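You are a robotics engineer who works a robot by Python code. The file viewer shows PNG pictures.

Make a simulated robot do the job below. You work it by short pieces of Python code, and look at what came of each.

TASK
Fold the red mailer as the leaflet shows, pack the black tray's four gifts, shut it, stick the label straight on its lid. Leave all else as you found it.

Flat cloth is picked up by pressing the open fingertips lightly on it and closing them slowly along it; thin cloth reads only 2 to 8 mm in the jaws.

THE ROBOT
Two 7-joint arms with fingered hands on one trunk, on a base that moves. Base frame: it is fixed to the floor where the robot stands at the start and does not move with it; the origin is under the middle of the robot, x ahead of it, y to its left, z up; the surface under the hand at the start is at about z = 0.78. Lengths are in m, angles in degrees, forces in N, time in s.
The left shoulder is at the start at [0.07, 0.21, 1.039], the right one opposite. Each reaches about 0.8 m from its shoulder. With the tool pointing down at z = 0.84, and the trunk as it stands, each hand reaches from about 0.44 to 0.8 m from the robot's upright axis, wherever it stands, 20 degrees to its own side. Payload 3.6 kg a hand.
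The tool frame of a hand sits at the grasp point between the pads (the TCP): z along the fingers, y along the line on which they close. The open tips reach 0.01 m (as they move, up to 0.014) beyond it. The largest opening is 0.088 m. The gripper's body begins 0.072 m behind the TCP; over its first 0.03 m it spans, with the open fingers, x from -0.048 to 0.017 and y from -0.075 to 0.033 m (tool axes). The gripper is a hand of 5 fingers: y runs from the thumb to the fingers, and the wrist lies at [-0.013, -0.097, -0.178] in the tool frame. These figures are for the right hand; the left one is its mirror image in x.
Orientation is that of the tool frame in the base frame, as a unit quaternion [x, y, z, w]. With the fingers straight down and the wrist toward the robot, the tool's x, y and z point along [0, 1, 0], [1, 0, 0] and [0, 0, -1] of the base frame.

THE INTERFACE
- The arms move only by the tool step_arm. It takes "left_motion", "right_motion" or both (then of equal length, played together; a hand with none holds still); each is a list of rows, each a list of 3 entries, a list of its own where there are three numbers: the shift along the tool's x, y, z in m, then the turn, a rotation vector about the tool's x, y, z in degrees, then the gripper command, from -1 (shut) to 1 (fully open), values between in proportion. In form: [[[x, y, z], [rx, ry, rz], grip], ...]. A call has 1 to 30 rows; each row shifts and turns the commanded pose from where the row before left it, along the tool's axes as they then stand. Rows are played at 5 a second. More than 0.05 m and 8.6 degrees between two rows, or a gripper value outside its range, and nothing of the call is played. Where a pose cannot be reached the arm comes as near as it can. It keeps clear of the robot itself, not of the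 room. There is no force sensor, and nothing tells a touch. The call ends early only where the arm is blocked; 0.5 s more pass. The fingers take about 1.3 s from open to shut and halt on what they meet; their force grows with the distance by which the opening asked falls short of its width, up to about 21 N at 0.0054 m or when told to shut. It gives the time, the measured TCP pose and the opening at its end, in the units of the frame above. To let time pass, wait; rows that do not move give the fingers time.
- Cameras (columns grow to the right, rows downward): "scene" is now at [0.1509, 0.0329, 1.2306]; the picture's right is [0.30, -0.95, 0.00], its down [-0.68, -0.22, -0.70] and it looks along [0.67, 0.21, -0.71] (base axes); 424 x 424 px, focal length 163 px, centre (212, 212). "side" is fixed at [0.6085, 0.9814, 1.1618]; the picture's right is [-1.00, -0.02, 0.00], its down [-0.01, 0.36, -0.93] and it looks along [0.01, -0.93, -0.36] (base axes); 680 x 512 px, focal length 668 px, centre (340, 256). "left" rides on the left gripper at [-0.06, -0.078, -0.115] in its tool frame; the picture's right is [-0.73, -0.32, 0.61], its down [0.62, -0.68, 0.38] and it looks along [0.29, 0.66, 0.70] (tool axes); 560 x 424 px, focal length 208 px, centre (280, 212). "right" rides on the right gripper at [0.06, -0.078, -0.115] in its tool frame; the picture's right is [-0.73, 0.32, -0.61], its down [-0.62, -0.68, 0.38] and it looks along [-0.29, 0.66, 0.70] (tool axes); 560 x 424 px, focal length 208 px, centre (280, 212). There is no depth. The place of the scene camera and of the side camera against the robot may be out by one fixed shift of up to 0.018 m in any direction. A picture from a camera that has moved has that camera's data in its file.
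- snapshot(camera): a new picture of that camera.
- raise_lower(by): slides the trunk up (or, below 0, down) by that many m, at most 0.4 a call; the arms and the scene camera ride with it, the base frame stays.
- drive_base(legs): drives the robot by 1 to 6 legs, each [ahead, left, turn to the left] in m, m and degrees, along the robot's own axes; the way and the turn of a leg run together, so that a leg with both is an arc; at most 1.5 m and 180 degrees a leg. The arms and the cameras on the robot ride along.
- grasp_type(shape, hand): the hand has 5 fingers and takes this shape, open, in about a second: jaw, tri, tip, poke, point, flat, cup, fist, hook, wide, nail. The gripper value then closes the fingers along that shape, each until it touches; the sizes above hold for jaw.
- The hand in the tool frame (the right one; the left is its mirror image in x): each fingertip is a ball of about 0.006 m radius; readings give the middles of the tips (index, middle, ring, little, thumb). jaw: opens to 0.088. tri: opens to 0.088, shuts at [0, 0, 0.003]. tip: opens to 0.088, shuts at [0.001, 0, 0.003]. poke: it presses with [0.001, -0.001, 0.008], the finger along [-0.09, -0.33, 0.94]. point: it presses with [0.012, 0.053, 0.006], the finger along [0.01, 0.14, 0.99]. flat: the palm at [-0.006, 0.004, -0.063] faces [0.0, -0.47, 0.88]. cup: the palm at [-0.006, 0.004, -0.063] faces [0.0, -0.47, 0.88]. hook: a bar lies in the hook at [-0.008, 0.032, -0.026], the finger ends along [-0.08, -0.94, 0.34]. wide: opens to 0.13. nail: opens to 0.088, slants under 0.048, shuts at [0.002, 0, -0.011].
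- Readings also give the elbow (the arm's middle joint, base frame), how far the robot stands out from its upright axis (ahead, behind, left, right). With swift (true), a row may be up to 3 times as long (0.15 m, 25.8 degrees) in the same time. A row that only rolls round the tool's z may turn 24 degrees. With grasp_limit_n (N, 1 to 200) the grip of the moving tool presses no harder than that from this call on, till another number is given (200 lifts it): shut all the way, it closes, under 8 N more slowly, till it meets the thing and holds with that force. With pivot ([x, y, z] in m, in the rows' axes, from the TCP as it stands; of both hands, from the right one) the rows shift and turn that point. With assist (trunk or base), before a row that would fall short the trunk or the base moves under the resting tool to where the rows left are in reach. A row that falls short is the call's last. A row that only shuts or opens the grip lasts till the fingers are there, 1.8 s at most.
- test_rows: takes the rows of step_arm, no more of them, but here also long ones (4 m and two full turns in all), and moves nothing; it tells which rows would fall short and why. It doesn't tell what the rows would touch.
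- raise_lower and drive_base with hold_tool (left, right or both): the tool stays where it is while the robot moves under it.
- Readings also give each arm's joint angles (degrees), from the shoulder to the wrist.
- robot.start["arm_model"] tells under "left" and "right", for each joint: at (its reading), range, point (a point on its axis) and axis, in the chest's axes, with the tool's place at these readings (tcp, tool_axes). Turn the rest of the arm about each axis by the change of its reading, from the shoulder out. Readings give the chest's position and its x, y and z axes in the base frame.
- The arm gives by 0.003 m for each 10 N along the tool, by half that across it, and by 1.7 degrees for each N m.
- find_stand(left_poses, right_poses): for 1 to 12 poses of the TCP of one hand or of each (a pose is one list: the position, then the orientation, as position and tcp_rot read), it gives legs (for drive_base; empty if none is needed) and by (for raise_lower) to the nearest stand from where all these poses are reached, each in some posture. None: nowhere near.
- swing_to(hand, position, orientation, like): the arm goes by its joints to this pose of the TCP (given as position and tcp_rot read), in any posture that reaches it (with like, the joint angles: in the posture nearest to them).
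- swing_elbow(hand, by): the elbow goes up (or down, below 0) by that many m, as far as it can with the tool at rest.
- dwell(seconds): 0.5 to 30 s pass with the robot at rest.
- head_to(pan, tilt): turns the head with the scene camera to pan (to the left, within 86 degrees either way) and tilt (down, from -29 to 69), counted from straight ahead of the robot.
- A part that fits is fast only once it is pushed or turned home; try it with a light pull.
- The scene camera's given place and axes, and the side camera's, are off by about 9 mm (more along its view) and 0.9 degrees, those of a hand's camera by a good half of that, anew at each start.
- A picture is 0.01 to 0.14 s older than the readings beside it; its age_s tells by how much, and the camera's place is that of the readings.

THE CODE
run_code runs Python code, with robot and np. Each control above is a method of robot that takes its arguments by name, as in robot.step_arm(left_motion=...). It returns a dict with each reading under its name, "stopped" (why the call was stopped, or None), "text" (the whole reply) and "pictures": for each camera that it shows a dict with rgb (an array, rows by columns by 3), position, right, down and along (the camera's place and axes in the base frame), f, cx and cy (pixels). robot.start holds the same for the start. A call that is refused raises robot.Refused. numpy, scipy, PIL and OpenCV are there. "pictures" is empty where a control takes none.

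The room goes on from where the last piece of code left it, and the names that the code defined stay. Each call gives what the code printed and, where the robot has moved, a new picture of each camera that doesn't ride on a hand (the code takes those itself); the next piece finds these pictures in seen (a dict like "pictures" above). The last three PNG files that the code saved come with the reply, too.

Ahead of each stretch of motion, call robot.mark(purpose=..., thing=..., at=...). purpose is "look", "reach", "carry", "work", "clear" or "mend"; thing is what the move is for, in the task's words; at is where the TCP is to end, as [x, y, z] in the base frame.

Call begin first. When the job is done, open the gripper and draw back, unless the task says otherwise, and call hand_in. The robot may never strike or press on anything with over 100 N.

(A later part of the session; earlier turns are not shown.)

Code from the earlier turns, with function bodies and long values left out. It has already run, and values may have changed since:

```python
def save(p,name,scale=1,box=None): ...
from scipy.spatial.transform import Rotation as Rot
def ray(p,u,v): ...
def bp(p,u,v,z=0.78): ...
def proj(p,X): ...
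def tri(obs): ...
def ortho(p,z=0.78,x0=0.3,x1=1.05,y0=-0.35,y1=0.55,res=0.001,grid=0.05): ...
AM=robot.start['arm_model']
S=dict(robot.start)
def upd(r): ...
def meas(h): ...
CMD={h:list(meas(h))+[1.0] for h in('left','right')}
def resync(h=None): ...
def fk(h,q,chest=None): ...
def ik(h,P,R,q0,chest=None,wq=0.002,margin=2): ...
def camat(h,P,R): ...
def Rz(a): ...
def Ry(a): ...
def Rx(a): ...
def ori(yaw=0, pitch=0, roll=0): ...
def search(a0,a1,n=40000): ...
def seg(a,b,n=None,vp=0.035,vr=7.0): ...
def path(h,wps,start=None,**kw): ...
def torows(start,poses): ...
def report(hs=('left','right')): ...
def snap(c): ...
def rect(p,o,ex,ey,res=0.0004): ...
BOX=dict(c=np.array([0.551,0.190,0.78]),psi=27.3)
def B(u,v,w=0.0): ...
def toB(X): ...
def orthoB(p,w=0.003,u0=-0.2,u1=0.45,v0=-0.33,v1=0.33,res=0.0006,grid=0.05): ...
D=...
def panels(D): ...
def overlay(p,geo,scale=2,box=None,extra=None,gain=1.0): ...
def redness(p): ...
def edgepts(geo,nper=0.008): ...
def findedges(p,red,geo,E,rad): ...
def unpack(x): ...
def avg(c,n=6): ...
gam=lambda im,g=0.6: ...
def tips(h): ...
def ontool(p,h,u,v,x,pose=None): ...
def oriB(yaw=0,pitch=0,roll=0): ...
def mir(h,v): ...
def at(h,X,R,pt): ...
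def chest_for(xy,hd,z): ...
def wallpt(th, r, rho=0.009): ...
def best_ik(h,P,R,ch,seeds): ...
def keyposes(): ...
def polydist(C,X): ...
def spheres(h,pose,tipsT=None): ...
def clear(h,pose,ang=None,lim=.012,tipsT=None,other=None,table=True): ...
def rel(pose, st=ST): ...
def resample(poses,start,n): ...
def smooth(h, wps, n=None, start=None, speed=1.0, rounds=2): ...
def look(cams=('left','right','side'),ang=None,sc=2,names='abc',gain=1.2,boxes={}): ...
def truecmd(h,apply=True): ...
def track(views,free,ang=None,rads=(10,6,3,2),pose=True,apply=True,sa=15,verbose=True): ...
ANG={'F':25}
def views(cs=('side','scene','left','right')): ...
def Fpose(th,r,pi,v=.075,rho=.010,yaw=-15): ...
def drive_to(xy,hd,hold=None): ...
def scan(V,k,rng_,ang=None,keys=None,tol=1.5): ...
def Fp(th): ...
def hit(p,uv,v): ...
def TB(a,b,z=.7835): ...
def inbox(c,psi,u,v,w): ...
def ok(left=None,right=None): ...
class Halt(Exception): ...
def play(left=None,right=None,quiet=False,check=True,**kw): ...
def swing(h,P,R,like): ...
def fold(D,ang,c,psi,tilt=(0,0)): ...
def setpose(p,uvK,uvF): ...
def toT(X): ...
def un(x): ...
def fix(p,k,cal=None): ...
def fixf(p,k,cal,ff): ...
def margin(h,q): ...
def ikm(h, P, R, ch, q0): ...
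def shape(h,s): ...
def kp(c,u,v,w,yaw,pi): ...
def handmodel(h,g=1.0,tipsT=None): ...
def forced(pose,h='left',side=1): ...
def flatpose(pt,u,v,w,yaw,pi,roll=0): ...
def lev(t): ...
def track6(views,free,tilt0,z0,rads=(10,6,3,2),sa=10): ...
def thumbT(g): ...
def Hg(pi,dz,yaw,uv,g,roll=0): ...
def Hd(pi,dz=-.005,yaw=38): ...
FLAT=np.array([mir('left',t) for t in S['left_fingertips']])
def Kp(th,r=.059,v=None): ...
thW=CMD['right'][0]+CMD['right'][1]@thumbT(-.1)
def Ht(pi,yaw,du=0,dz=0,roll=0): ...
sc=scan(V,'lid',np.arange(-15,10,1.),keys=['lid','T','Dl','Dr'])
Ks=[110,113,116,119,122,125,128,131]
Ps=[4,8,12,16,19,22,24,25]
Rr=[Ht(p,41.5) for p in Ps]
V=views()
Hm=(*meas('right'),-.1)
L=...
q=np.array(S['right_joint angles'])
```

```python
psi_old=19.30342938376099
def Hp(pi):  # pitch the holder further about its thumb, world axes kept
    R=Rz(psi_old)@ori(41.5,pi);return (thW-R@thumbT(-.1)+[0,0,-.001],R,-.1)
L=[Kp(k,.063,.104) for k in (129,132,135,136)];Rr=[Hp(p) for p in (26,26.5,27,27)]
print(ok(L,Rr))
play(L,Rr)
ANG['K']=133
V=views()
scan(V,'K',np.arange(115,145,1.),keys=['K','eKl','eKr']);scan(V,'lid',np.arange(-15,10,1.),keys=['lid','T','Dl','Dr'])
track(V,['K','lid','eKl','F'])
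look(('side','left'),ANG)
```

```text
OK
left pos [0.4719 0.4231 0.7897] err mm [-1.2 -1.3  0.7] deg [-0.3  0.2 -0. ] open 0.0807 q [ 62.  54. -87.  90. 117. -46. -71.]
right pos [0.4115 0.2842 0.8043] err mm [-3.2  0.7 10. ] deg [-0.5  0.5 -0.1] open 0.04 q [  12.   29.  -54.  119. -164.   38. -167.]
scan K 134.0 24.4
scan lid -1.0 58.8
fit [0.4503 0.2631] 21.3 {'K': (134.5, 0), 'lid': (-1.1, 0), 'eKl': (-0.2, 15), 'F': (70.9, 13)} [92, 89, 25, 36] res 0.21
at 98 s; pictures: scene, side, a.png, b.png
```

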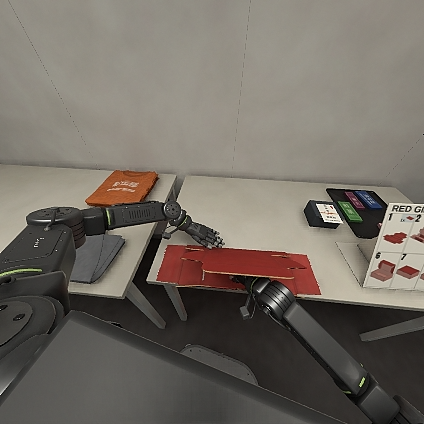

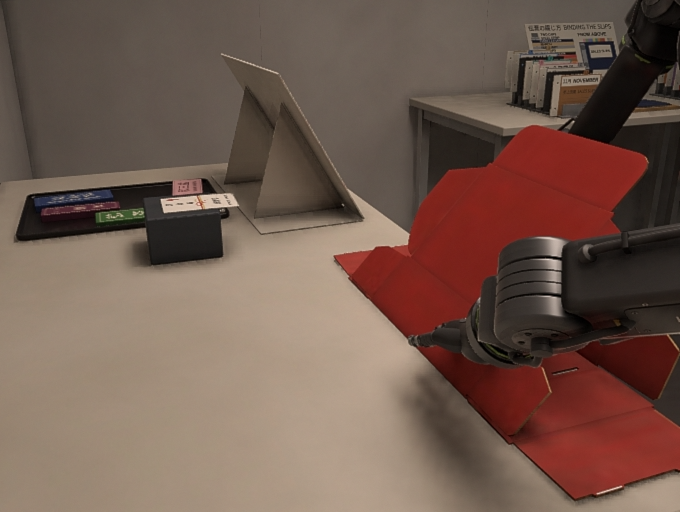

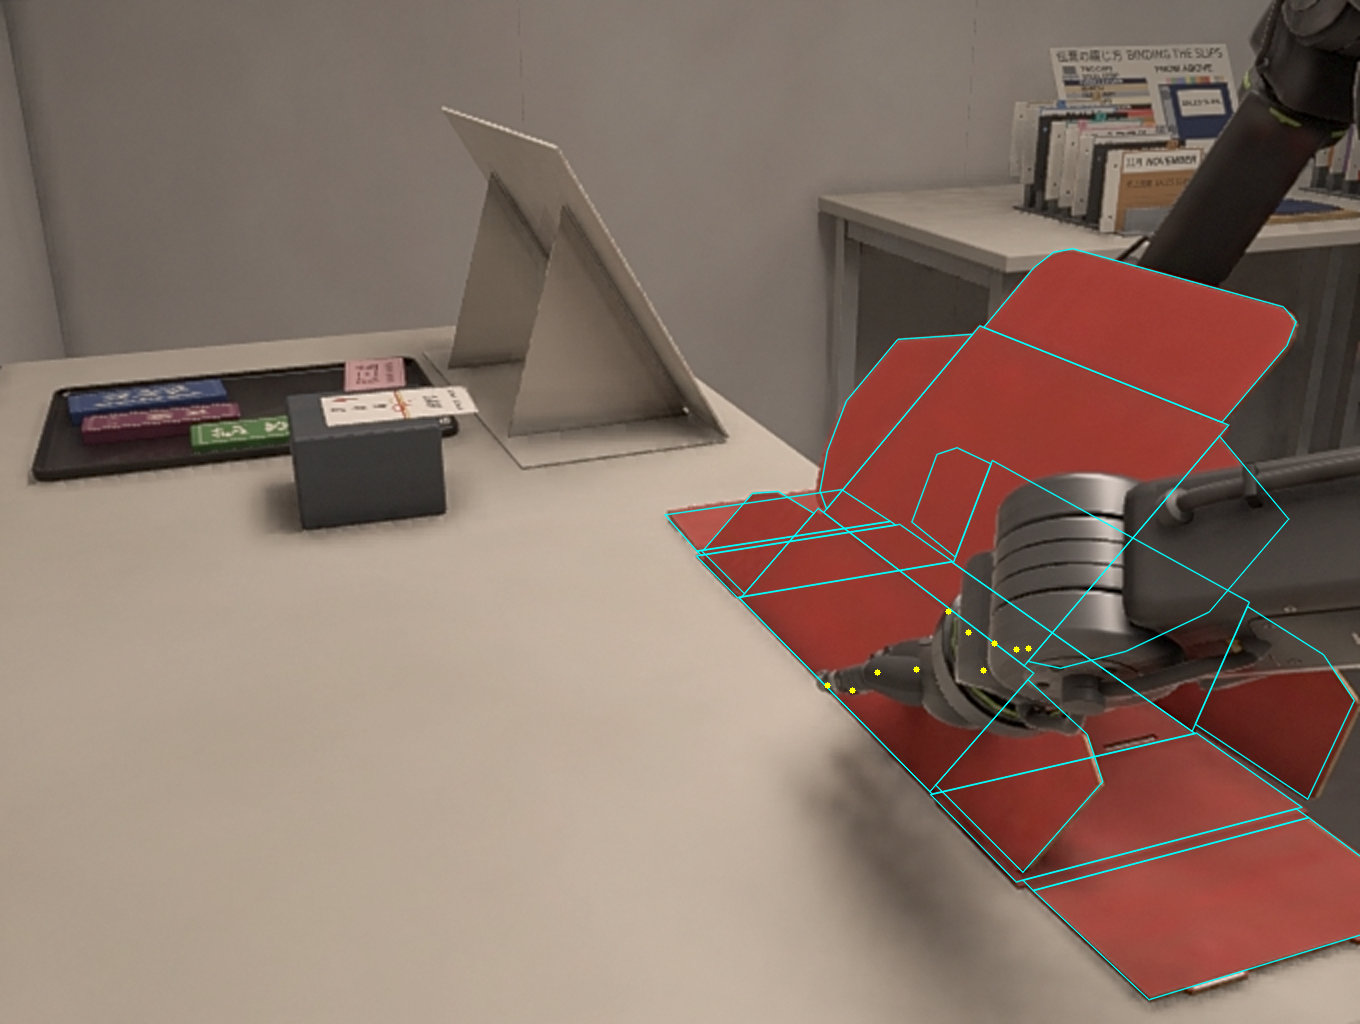

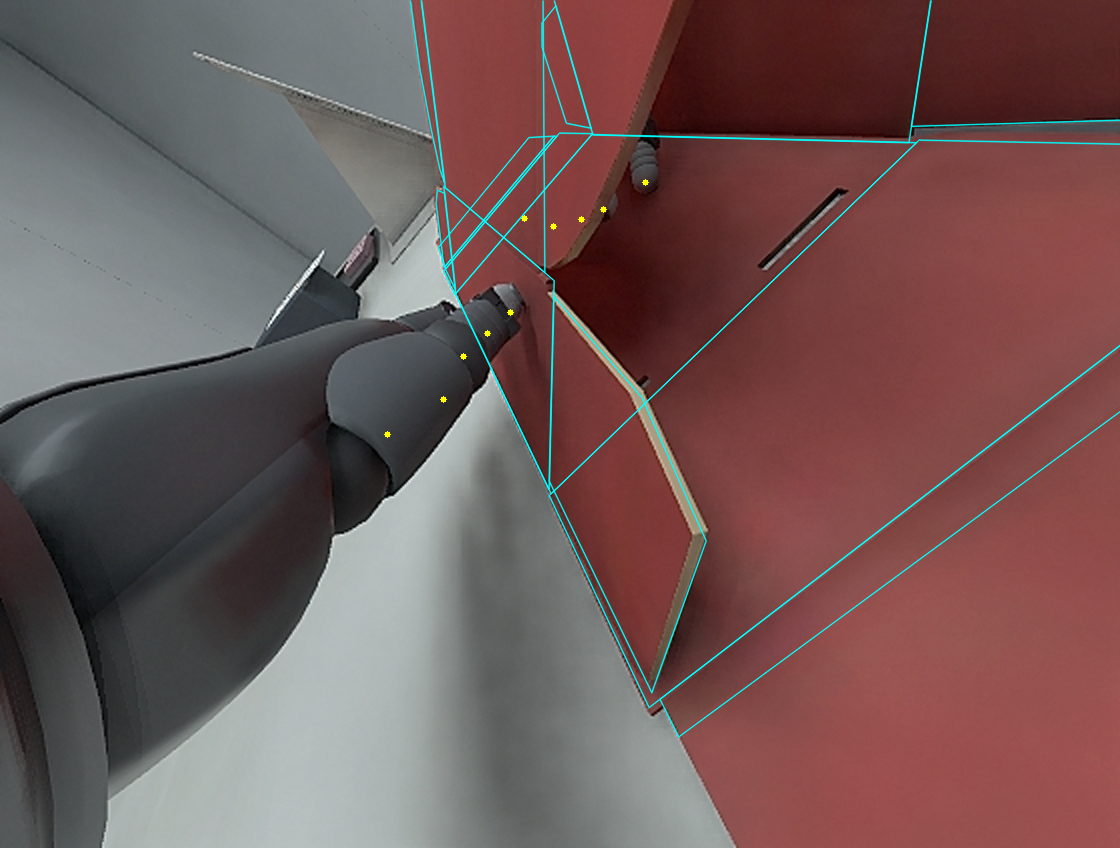

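```python
ANG.update(F=69,K=134.5,lid=-1)
print('flap end in table frame',toT(B(-.079,.285,0)),toT(B(.079,.285,0)),'F crease',toT(B(-.0816,.125,0)),toT(B(-.0816,-.125,0)),'table FL',toT([.258,.53,.78]))
print(AM['left']['range'],AM['right']['range'])
def earframe(wall,side,phi,th=None):
    # box frame: hinge foot, hinge axis, ear direction, ear's inner normal
    s=1 if wall=='K' else -1;t=np.radians(ANG[wall] if th is None else th);p=np.radians(phi)
    a=np.array([s*np.cos(t),0,np.sin(t)]);n=np.array([-s*np.sin(t),0,np.cos(t)]);V_=np.array([0,side,0.])
    return np.array([s*D['b'],side*D['af'],0]),a,V_*np.cos(p)+n*np.sin(p),-V_*np.sin(p)+n*np.cos(p)
def fl(h,pt,X,yaw,pi,roll=0):
    R=oriB(yaw,pi);f=R@np.array([0,.69,.73]);R=Rot.from_rotvec(f*np.radians(roll)).as_matrix()@R
    return (at(h,B(*X),R,FLAT[pt]),R,1.0)
def touch(h,pose,name,ang,dirB,gap=0.):
    # shift the pose along dirB until the hand just touches the panel
    g=fold(D,ang,BOX['c'],BOX['psi'])[0][name];X=g[0]-g[2]*.00125;d=Rz(BOX['psi'])@np.array(dirB)
    C,r,n=spheres(h,pose);s=-.05
    for i in range(200):
        e=polydist(C+d*s,X)-r-.00125;k=e.argmin()
        if e[k]<gap+1e-4 or s>.05: break
        s+=max(e[k]-gap,1e-4)*.9
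    return (pose[0]+d*s,pose[1],pose[2]),n[k],s,C[k]+d*s
def earpose(h,wall,phi,yaw,pi,r=.06,hh=.04,pt=1,th=None,roll=0,verbose=False,other=None):
    side=1 if h=='left' else -1;o,a,d,m=earframe(wall,side,phi,th);nm='e'+wall+('l' if side>0 else 'r')
    ang=dict(ANG);ang[nm]=phi
    if th is not None: ang[wall]=th
    p=fl(h,pt,o+a*hh+d*r-m*.009,yaw,pi,roll);p,n,s,c=touch(h,p,nm,ang,m)
    if verbose:
        cb=toB(c)-o;q,e=ikm(h,p[0],p[1],None,np.array(S[h+'_joint angles'],float))
        print(nm,phi,'by',n,'shift %.0f r %.0f h %.0f'%(s*1000,cb@d*1000,cb@a*1000),[x for x in clear(h,p,ang,lim=.012,other=other) if not x.startswith(nm)],q.round(),round(e,1))
    return p
for phi,yaw,pi,r in [(0,-108,10,.062),(20,-105,10,.062),(45,-98,10,.06),(70,-90,10,.06),(95,-80,8,.06),(120,-70,5,.06),(138,-62,5,.06)]:
    earpose('left','K',phi,yaw,pi,r,pt=0 if phi<60 else 1,th=75,verbose=True)
for phi,yaw,pi,r in [(0,-55,10,.058),(20,-60,10,.058),(45,-70,10,.06),(70,-80,10,.06),(95,-90,8,.06),(120,-100,5,.06),(138,-108,5,.06)]:
    A1=ANG['K'];ANG['K']=75;ANG['eKl']=76
    earpose('left','F',phi,yaw,pi,r,pt=1,verbose=True);ANG['K']=A1;ANG['eKl']=0
```

```text
flap end in table frame [ 0.004 -0.033] [ 0.162 -0.031] F crease [ 0.003 -0.193] [ 0.007 -0.443] table FL [0. 0.]
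[[-66.0, 170.0], [-23.0, 147.0], [-147.0, 147.0], [2.0, 144.0], [-164.0, 164.0], [-81.0, 81.0], [-172.0, 172.0]] [[-66.0, 170.0], [-23.0, 147.0], [-147.0, 147.0], [2.0, 144.0], [-164.0, 164.0], [-81.0, 81.0], [-172.0, 172.0]]
eKl 0 by i shift -3 r 72 h 63 [] [  69.   50.  -98.   56.  143.  -71. -110.] 0.0
eKl 20 by i shift -1 r 68 h 57 [] [  69.   57.  -98.   70.  141.  -63. -105.] 0.0
eKl 45 by it shift -0 r 60 h 40 [] [ 56.  65. -82.  85. 130. -55. -91.] 0.0
eKl 70 by mt shift -0 r 60 h 40 [] [ 55.  74. -86. 102. 127. -40. -80.] 0.0
eKl 95 by mt shift -0 r 60 h 40 [] [ 58.  76. -91. 115. 107. -27. -53.] 0.0
eKl 120 by mt shift -0 r 60 h 40 [] [ 49.  74. -81. 123.  70. -29.  -9.] 0.0
eKl 138 by mt shift -0 r 60 h 40 [] [ 38.  69. -71. 126.  50. -35.  13.] 0.0
eFl 0 by rt shift -9 r 76 h 35 [] [  38.   93. -112.  142.  131.   25.  -88.] 0.0
eFl 20 by rt shift -4 r 77 h 35 [] [ 26.  95. -91. 139. 139.  14. -93.] 0.0
eFl 45 by mt shift -0 r 60 h 40 [] [  54.   94. -106.  133.   79.   -7.  -31.] 0.0
eFl 70 by mt shift -0 r 60 h 40 [] [ 53.  88. -96. 127. 109. -19. -61.] 0.0
eFl 95 by mt shift -0 r 60 h 40 [] [ 56.  81. -92. 122. 109. -30. -62.] 0.0
eFl 120 by mt shift -0 r 60 h 40 [] [ 60.  73. -91. 119. 106. -40. -62.] 0.0
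eFl 138 by it shift -0 r 41 h 49 [] [ 61.  68. -91. 115. 109. -45. -67.] 0.0
at 98 s; pictures: none, as the robot has not moved
```

```python
qR=np.array(S['right_joint angles'],float)
a=dict(ANG,K=76,eKl=138,eFl=138)
for yaw in (45,55,65,75,90):
  for pi in (0,):
    H=Hg(pi,0,yaw,(-.045*np.cos(np.radians(yaw)),-.01-.09*np.sin(np.radians(yaw))),.9)
    q,e=ikm('right',H[0],H[1],None,np.array([84,19,-121,112,-150,43,-107.]))
    q2,e2=ikm('right',H[0],H[1],None,np.array([50,50,-70,105,70,-50,-20.]))
    print(yaw,pi,q.round(),round(e,1),q2.round(),round(e2,1),clear('right',H,a,lim=.02,table=False))
    print('    ',ok(None,[Hp(15),H]))
```

```text
45 0 [  86.   31. -122.  108. -138.   29. -130.] 0.0 [ 45.  35. -72. 108.  47. -55.  11.] 0.0 ['base~mt -3', 'K~lt 20']
     OK
55 0 [  90.   30. -127.  105. -123.   20. -150.] 0.0 [ 47.  36. -72. 105.  58. -53.  -4.] 0.0 ['base~mt -3']
     OK
65 0 [ 103.   17. -147.  102. -140.   -1. -127.] 0.0 [ 50.  36. -74. 102.  69. -52. -20.] 0.0 ['base~mt -3']
     OK
75 0 [ 102.   17. -147.   99. -164.   -9. -111.] 3.7 [ 51.  35. -74.  98.  79. -55. -35.] 0.0 ['base~mt -3']
     right hand would fall short: row 2 (row 2: joint 3 at its end (1 is at the shoulder); short by 0.015 m and 6.0 degrees; another posture of the arm reaches the last pose; with assist the robot looks for a place from which the rows 
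90 0 [ 100.   18. -147.   95. -164.  -20. -124.] 13.9 [ 60.  33. -83.  92.  95. -56. -55.] 0.0 ['base~mt -3', 'Sr~tht 19']
     right hand would fall short: row 2 (row 2: joint 3 at its end (1 is at the shoulder); short by 0.029 m and 17.0 degrees; another posture of the arm reaches the last pose; with assist the robot looks for a place from which the rows
at 98 s; pictures: scene, side
```

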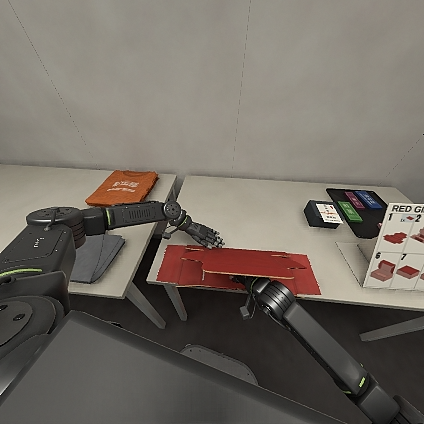

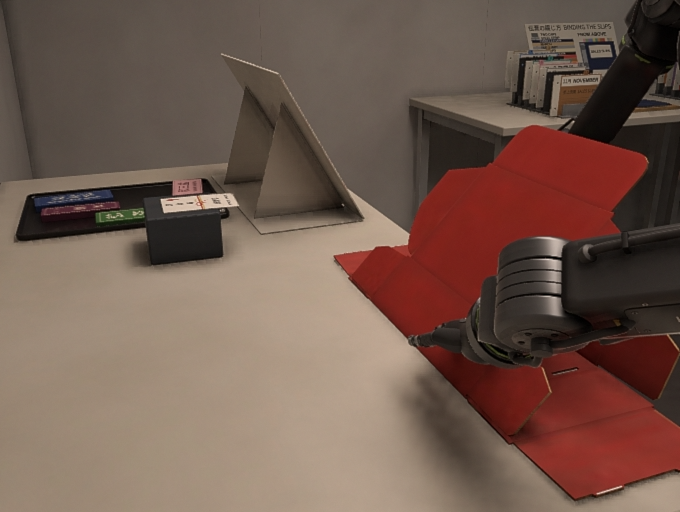

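```python
def shiftB(p,d): return (p[0]+Rz(BOX['psi'])@np.array(d,float),p[1],p[2])
E0=shiftB(earpose('left','K',0,-97,10,.06,pt=0,th=72),[.014,0,0])
L=[Kp(139,.063,.104)]*8+[Kp(k,.063,.104) for k in (130,118,106,94,82,70)]
L+=seg(L[-1],shiftB(Kp(64,.06,.125),[0,0,0]),1)+seg(shiftB(Kp(64,.06,.125),[0,0,0]),E0,4)
for p,k in zip(L[8:],(130,118,106,94,82,74,72,72,72,72,72)): print(k,clear('left',p,dict(ANG,K=k),lim=.008))
Hw=lambda dz,du=0:Hg(0,dz,50,(-.030+du,-.080),.9)
Rr=[Hp(27)]*9+[Hp(p) for p in (22,16,10,5)]
up=(Rr[-1][0]+[0,0,.024],Rr[-1][1],-.1)
Rr+=[Rr[-1]]+[up]+seg(up,Hw(.014),3)+[Hw(.008)]
for p,k in zip(Rr[8:],(130,118,106,94,82,74,72,72,72,72,72)): print(k,clear('right',p,dict(ANG,K=k+6),lim=.008,table=False))
print(len(L),len(Rr),ok(L,Rr))
```

```text
130 ['K~tht 1']
118 ['K~tht 1']
106 ['K~tht 1']
94 ['K~tht 1', 'eKl~th 8']
82 ['K~tht 0', 'lid~tht 8', 'eKl~th 6']
74 ['K~tht 4']
72 ['eKl~tht 8']
72 ['eKl~tht 5']
72 ['eKl~tht 3']
72 ['eKl~tht 1']
72 []
130 ['base~tht -6', 'F~ring -5', 'lid~palm -7']
118 ['base~tht -6', 'F~ring 4']
106 ['base~tht -6']
94 ['base~tht -6']
82 ['base~tht -6']
74 ['base~tht -6']
72 []
72 []
72 []
72 []
72 ['base~mt 5']
19 19 OK
at 98 s; pictures: scene, side
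```

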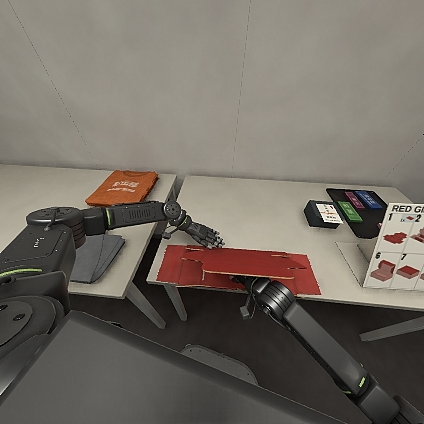

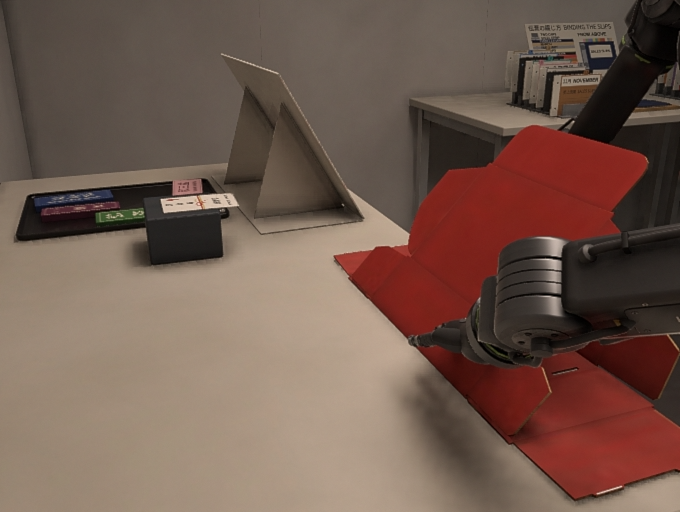

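```python
E0=shiftB(earpose('left','K',0,-97,10,.06,pt=0,th=70),[.022,0,0])
M_=Kp(60,.06,.125)
L=[Kp(139,.063,.104)]*7+[Kp(k,.063,.104) for k in (130,118,106,94,82,70)]+[M_]+seg(M_,E0,3)
Rr=[Hp(27)]*8+[Hp(p) for p in (23,18,13,9,6)]
robot.mark(purpose='work',thing='back wall of the red mailer',at=E0[0].tolist())
play(L,Rr)
ANG.update(K=72,lid=0)
V=views()
scan(V,'K',np.arange(50,95,1.),keys=['K','eKl','eKr','lid','T','Dl','Dr']);scan(V,'lid',np.arange(-15,10,1.),keys=['lid','T','Dl','Dr'])
track(V,['K','lid','eKl','F'])
look(('side','left','right'),ANG)
```

```text
left pos [0.499  0.5578 0.7824] err mm [1.5 0.4 1.5] deg [-0.2 -0.  -0.1] open 0.0807 q [ 58.  52. -78.  59. 131. -66. -98.]
right pos [0.4149 0.2888 0.7941] err mm [-1.5  2.3  8.8] deg [-0.6  0.4 -0.3] open 0.0404 q [  32.   26.  -66.  115. -155.   63. -158.]
scan K 61.0 134.9
scan lid 0.0 87.4
fit [0.4488 0.2614] 20.9 {'K': (61.0, 0), 'lid': (-0.1, 0), 'eKl': (3.1, 43), 'F': (75.9, 13)} [58, 145, 86, 51] res 0.43
at 103 s; pictures: scene, side, a.png, b.png, c.png
```

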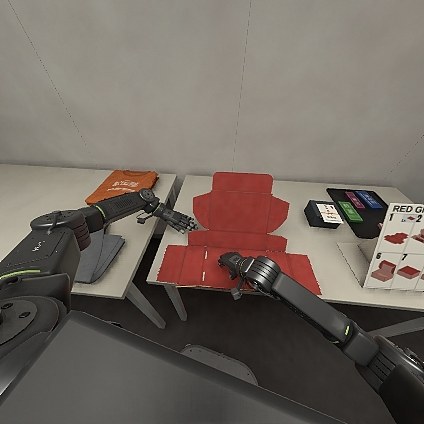

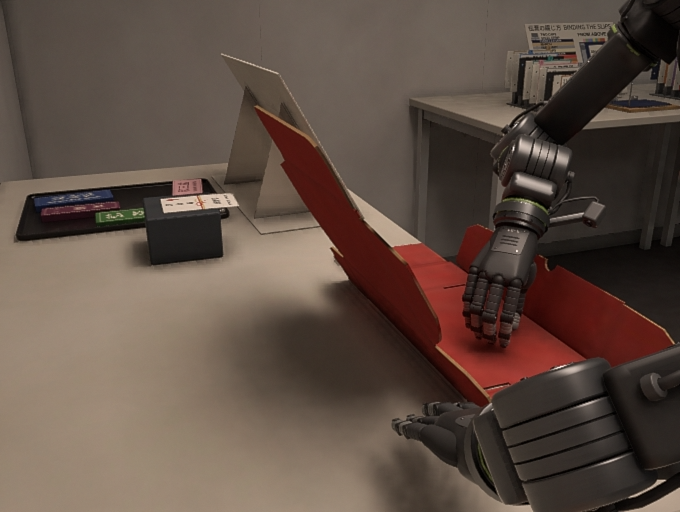

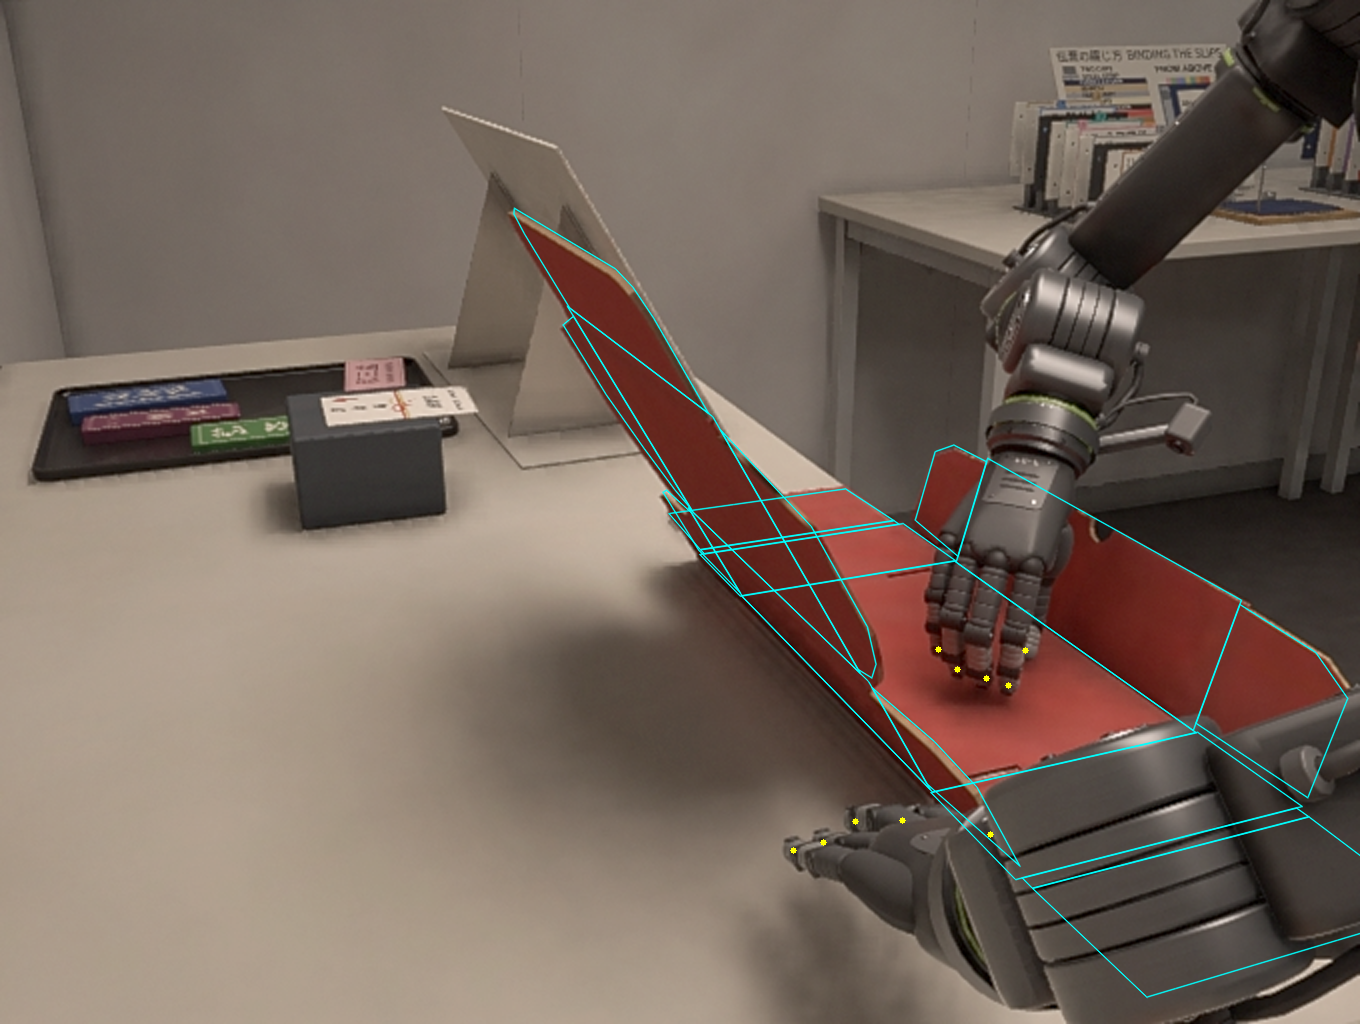

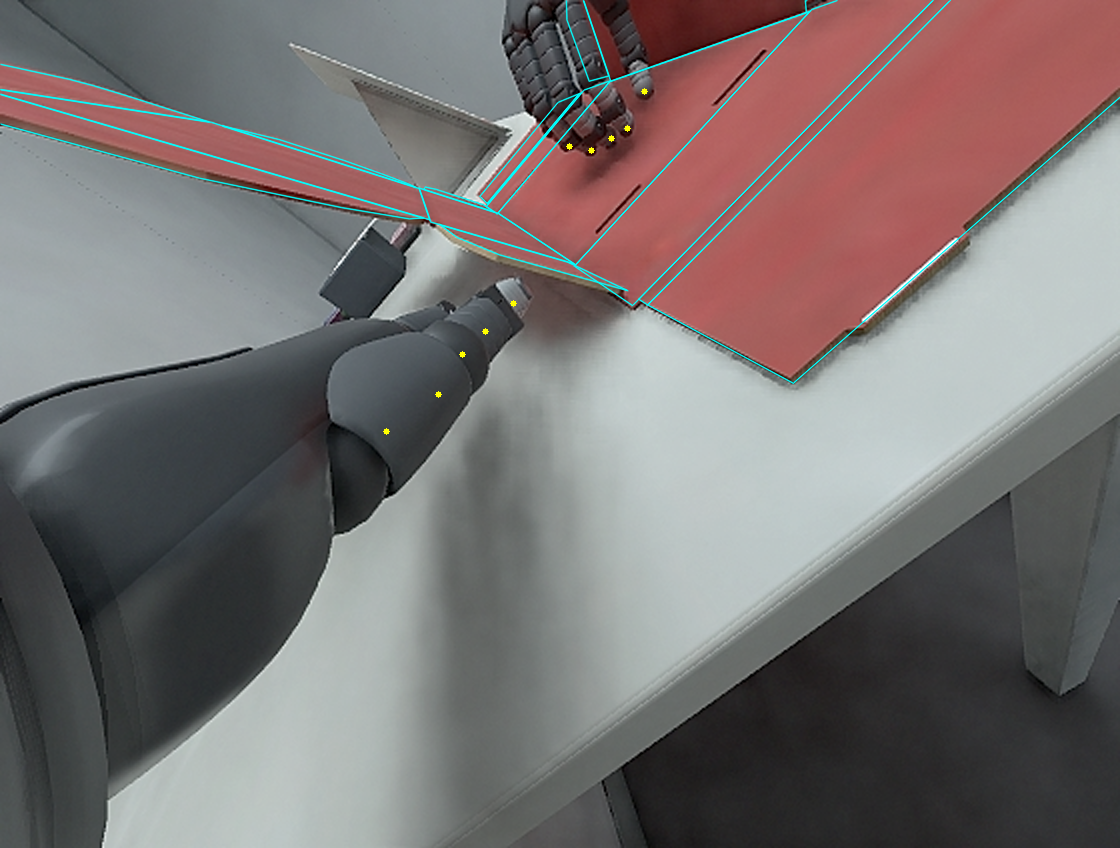

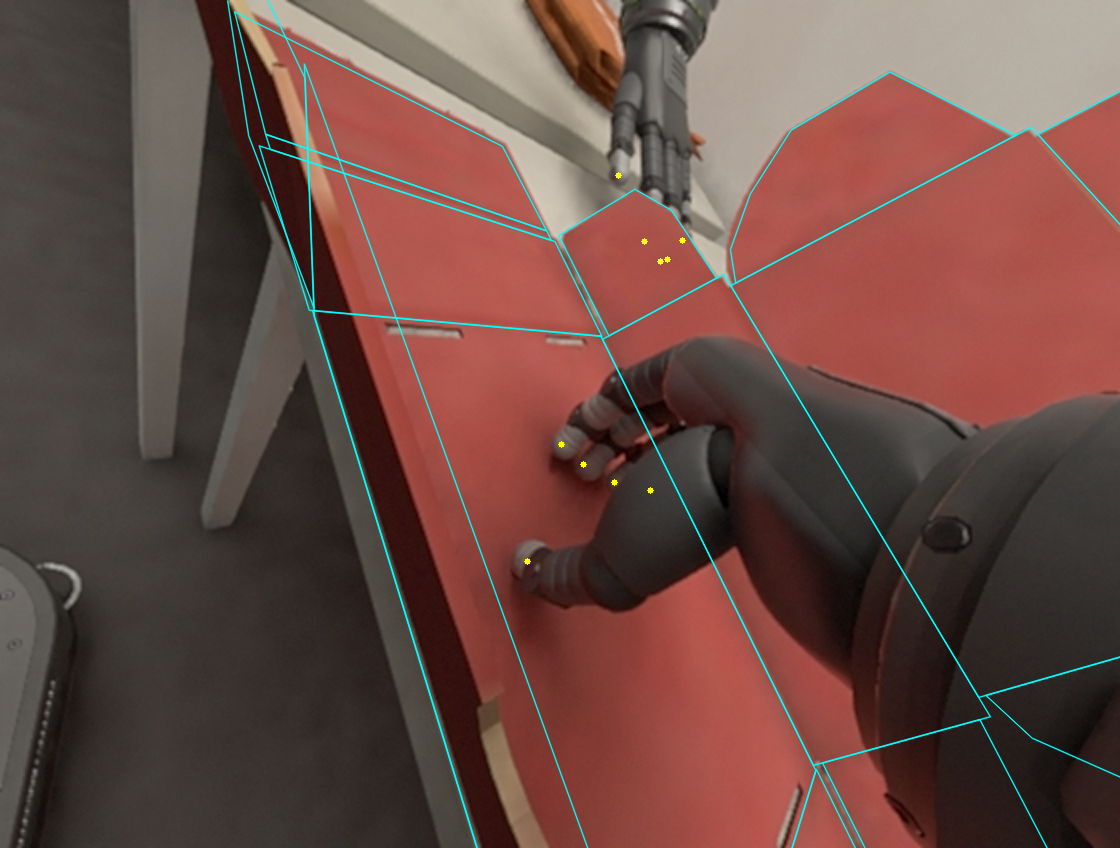

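```python
ANG.update(F=68,eKl=1)
print([toB(t).round(4) for t in tips('left')])
def earstate(h,wall,pose,th):
    # ear angle forced by the hand, with the contact's place on the ear
    side=1 if h=='left' else -1;nm='e'+wall+('l' if side>0 else 'r');C,r,n=spheres(h,pose)
    for phi in np.arange(170,-40,-1.5):
        g=fold(D,dict(ANG,**{wall:th,nm:phi}),BOX['c'],BOX['psi'])[0][nm];e=polydist(C,g[0]-g[2]*.00125)-r-.00125
        if e.min()<0:
            o,a,d,m=earframe(wall,side,phi,th);k=e.argmin();cb=toB(C[k])-o
            return phi,'%.0f:%s r%.0f h%.0f'%(phi,n[k],cb@d*1000,cb@a*1000)
    return 0,'none'
def earcheck(h,wall,poses,ths,other=None):
    q=np.array(S[h+'_joint angles'],float);nm='e'+wall+h[0]
    for p in poses:
        q,e=ikm(h,p[0],p[1],None,q);out=[]
        for th in ths:
            phi,t=earstate(h,wall,p,th);out.append(t+' '+','.join(x for x in clear(h,p,dict(ANG,**{wall:th,nm:phi}),lim=.004,other=other) if not x.startswith(nm) and not (x.startswith('OTHER') and int(x.split()[-1])>20)))
        print(q.round(),round(e,1),' | '.join(out))
EK=[fl('left',0,X,yaw,pi) for X,yaw,pi in [((.108,.176,.019),-101,17),((.085,.177,.020),-102,17),((.062,.175,.026),-100,16),((.044,.165,.036),-96,14),((.035,.148,.046),-92,12),((.033,.126,.050),-86,10),((.036,.106,.048),-78,8)]]
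earcheck('left','K',EK,(55,70,90,105),other=tuple(CMD['right']))
print()
ANG['eKl']=65
EF=[fl('left',1,X,yaw,pi) for X,yaw,pi in [((-.135,.172,.019),-72,17),((-.10,.172,.020),-72,17),((-.075,.170,.026),-74,16),((-.052,.162,.036),-78,14),((-.038,.146,.046),-86,12),((-.033,.122,.050),-94,10),((-.036,.098,.048),-100,8)]]
earcheck('left','F',EF,(60,70,90,105),other=tuple(CMD['right']))
ANG['eKl']=1
for F_ in (90,100,110): print(clear('right',(*meas('right'),-.1),dict(ANG,F=F_,K=F_,eFl=125,eKl=125),lim=.02,table=False))
```

```text
[array([0.1341, 0.1849, 0.034 ]), array([0.1514, 0.1739, 0.031 ]), array([0.1712, 0.1817, 0.0296]), array([0.1927, 0.1965, 0.0407]), array([0.1143, 0.2233, 0.0469])]
[  57.   48.  -83.   53.  143.  -69. -110.] 0.0 8:i r76 h59  | -2:i r77 h58  | -18:i r77 h45  | -22:it r60 h12 
[  56.   53.  -84.   61.  142.  -66. -109.] 0.0 23:i r63 h33  | 14:i r61 h36  | 5:it r53 h20  | 0:it r54 h18 
[  54.   59.  -83.   74.  140.  -59. -104.] 0.0 40:i r70 h24  | 36:it r58 h18  | 29:it r55 h26  | 22:it r53 h30 
[ 54.  65. -84.  87. 136. -50. -96.] 0.0 59:mt r47 h16  | 56:it r63 h21  | 50:it r56 h36  | 42:it r49 h45 
[ 56.  69. -86.  96. 131. -42. -85.] 0.0 82:mt r50 h19  | 82:mt r43 h31  | 77:mt r31 h43  | 70:mt r21 h49 
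[ 59.  70. -90. 104. 120. -33. -70.] 0.0 104:mt r51 h21  | 107:mt r43 h34  | 116:mt r29 h47  | 170:rt r-5 h47 K~rt -2
[ 62.  70. -95. 111. 101. -25. -44.] 0.0 125:mt r51 h22  | 131:rt r24 h37  | 170:rt r11 h43 K~rt 3 | 170:r r-1 h56 K~rt -7,lid~m 4,Dl~m 3

[-53.  26.  19. 130.  84. -57. -77.] 0.1 -12:r r78 h44  | -18:r r80 h39  | -25:rt r77 h20  | -28:rt r75 h6 
[-46.  30.  17. 127.  84. -58. -72.] 0.0 12:rt r62 h17  | 10:rt r62 h18  | 4:rt r62 h17  | 0:rt r63 h16 
[-41.  38.  14. 125.  86. -56. -68.] 0.0 34:rt r67 h10  | 32:rt r66 h15  | 28:rt r63 h24  | 22:rt r61 h28 
[-34.  46.   9. 123.  87. -56. -63.] 0.0 56:mt r58 h16  | 54:mt r55 h24  | 48:rt r68 h34  | 42:rt r62 h45 
[-21.  57.  -3. 120.  92. -56. -63.] 0.0 77:mt r64 h18  | 76:mt r61 h28  | 72:mt r48 h46  | 66:mt r37 h56 
[ -1.  62. -22. 116.  96. -56. -63.] 0.0 98:mt r67 h19  | 98:mt r62 h30  | 101:mt r48 h50  | 107:mt r33 h61 
[ 16.  63. -40. 115.  97. -56. -63.] 0.0 119:mt r68 h19  | 120:mt r64 h30  | 131:it r31 h51  | 167:i r11 h74 F~i 4
['base~tht -1', 'F~palm 20', 'eFl~i 15', 'eKl~i 10']
['base~tht -1', 'F~th 10', 'eFl~i 9', 'eKl~i 4']
['base~tht -1', 'F~th -3', 'eFl~i 7', 'eKl~i 6']
at 103 s; pictures: none, as the robot has not moved
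```

```python
EK=[fl('left',0,X,yaw,pi) for X,yaw,pi in [((.112,.176,.020),-100,16),((.096,.177,.020),-101,17),((.080,.177,.022),-101,17),((.062,.175,.027),-100,16),((.048,.169,.034),-97,15),((.037,.160,.042),-94,13),((.030,.145,.048),-91,12),((.028,.128,.051),-86,10),((.031,.112,.050),-81,9),((.035,.102,.048),-77,8)]]
robot.mark(purpose='work',thing='left back ear of the red mailer',at=EK[-1][0].tolist())
Hh=tuple(CMD['right'])
play(EK[:5],[Hh])
V=views()
scan(V,'K',np.arange(50,120,1.),keys=['K','eKr','lid','T','Dl','Dr']);scan(V,'eKl',np.arange(0,90,1.))
track(V,['K','lid','eKl'])
look(('side','left','right'),ANG)
```

```text
left pos [0.4264 0.5094 0.7756] err mm [ 1.   0.3 -0.5] deg [-0.  -0.1  0.1] open 0.0 q [ 48.  64. -77.  84. 135. -54. -97.]
right pos [0.415  0.2887 0.7949] err mm [-1.4  2.2  9.6] deg [-0.6  0.4 -0.2] open 0.0407 q [  32.   25.  -66.  115. -155.   63. -158.]
scan K 61.0 113.8
scan eKl 52.0 25.4
fit [0.4497 0.263 ] 20.8 {'K': (62.8, 0), 'lid': (-2.3, 0), 'eKl': (53.4, 27)} [66, 154, 79, 51] res 0.58
at 104 s; pictures: scene, side, a.png, b.png, c.png
```

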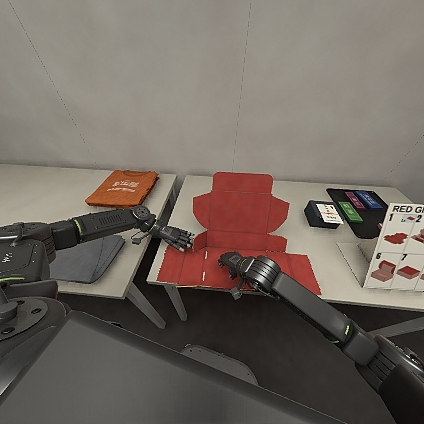

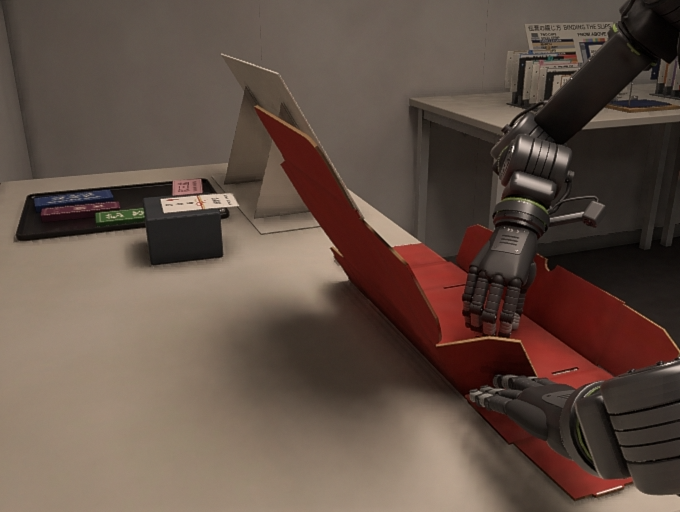

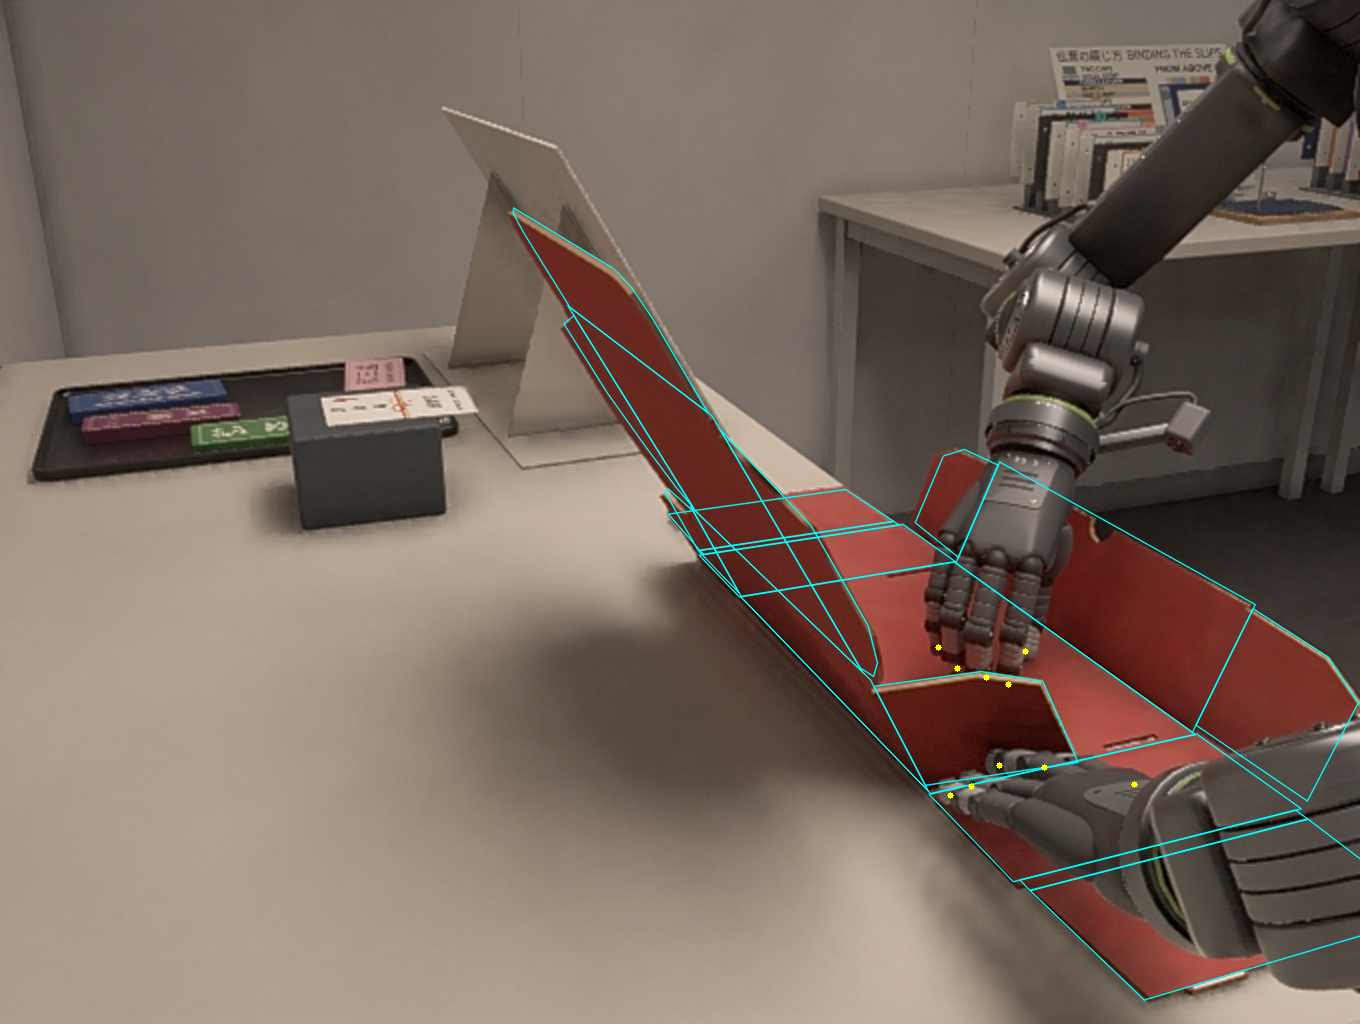

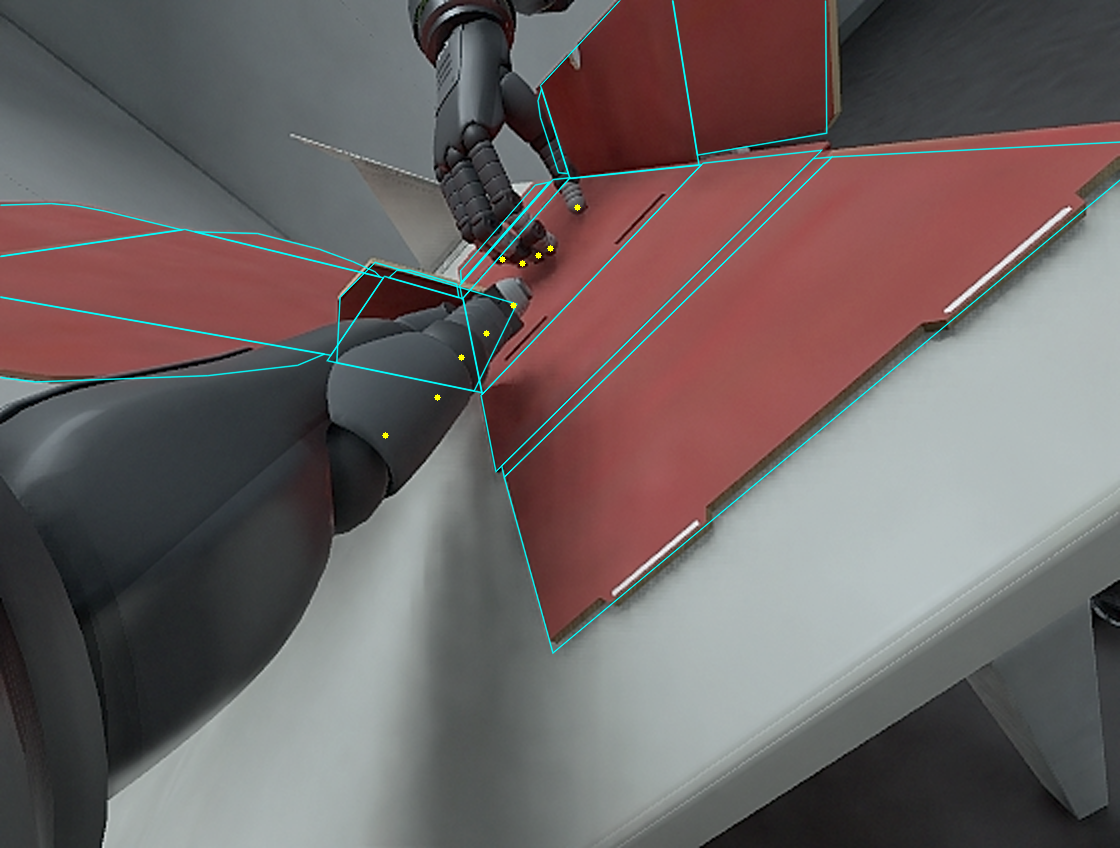

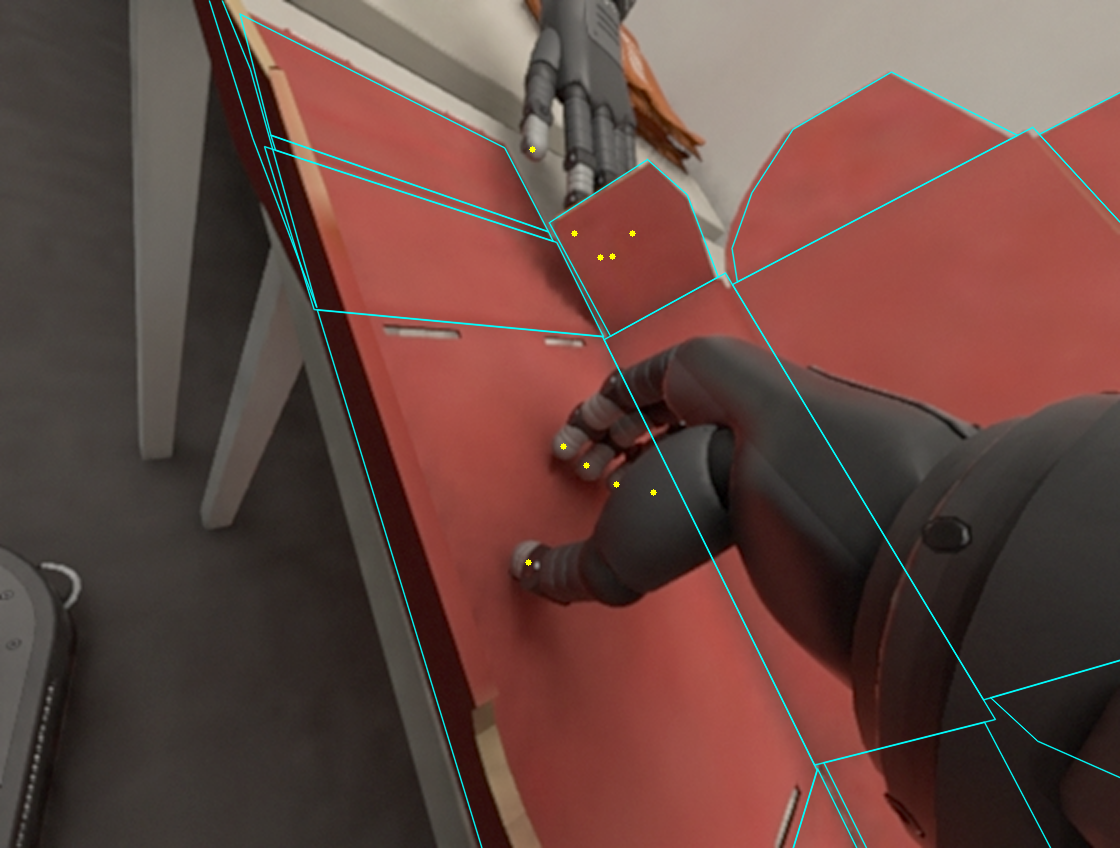

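```python
ANG.update(K=61,lid=0)
E1=EK[5:]+[fl('left',0,(.040,.094,.048),-73,7)]
earcheck('left','K',E1[-3:],(50,61,70),other=Hh)
back=[E1[-1],EK[8],EK[7],fl('left',0,(.028,.150,.049),-88,12),fl('left',0,(.025,.180,.046),-86,13)]
F0=fl('left',1,(-.135,.172,.021),-72,17)
tr=smooth('left',[fl('left',1,(-.03,.228,.042),-80,15),fl('left',1,(-.13,.232,.028),-73,17),F0],start=back[-1])
for p in tr: print(clear('left',p,dict(ANG,eKl=62,F=70),lim=.012,other=Hh))
print(ok(E1+back+tr,[Hh]))
```

```text
[ 52.  70. -83. 110. 105. -30. -52.] 0.0 116:mt r57 h15  | 118:mt r54 h25  | 120:mt r49 h33 
[ 53.  70. -85. 113.  94. -27. -38.] 0.0 126:mt r56 h16  | 130:mt r53 h25  | 134:rt r29 h37 
[ 53.  69. -85. 114.  83. -27. -24.] 0.0 134:mt r55 h20  | 140:rt r31 h35  | 149:rt r26 h39 
[]
[]
[]
[]
[]
[]
['eFl~lt 7']
OK
at 104 s; pictures: scene, side
```

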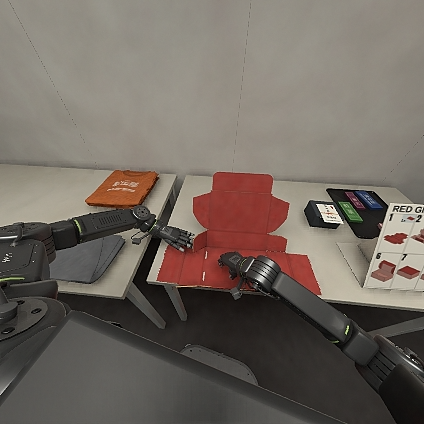

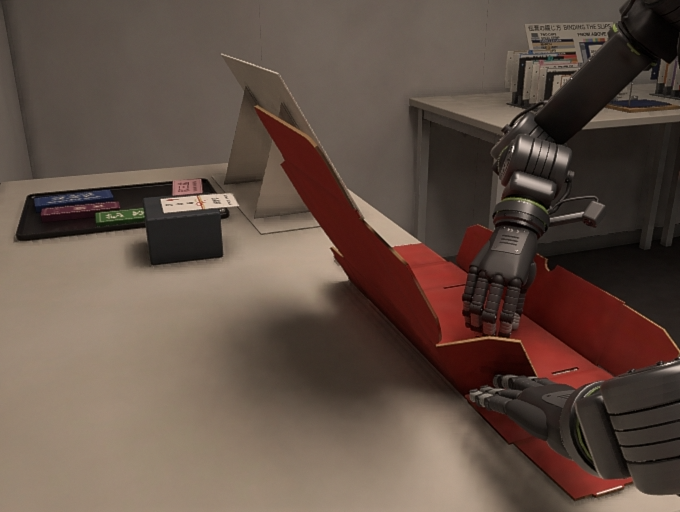

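```python
E1=EK[5:]+[fl('left',0,(.037,.099,.048),-75,7.5)]*2
play(E1+back[1:]+tr,[Hh])
ANG['eKl']=65
V=views()
scan(V,'K',np.arange(45,90,1.),keys=['K','eKr','lid','T','Dl','Dr']);scan(V,'eKl',np.arange(40,110,1.));scan(V,'F',np.arange(55,90,1.),keys=['F','eFl','eFr'])
track(V,['K','lid','eKl','F','eFl'])
look(('side','left','right'),ANG)
```

```text
left pos [0.2074 0.4336 0.7615] err mm [ 1.9  0.6 -1.1] deg [ 0.3 -0.3 -0.1] open 0.0806 q [-57.  38.  16. 130.  89. -45. -77.]
right pos [0.4146 0.2886 0.7948] err mm [-1.8  2.1  9.5] deg [-0.4  0.4 -0. ] open 0.0409 q [  32.   25.  -66.  114. -155.   62. -158.]
scan K 54.0 106.5
scan eKl 62.0 22.4
scan F 69.0 40.2
fit [0.4489 0.2625] 20.9 {'K': (53.8, 0), 'lid': (0.8, 0), 'eKl': (62.9, 26), 'F': (74.5, 13), 'eFl': (-8.3, 20)} [76, 143, 52, 54] res 0.41
at 109 s; pictures: scene, side, a.png, b.png, c.png
```

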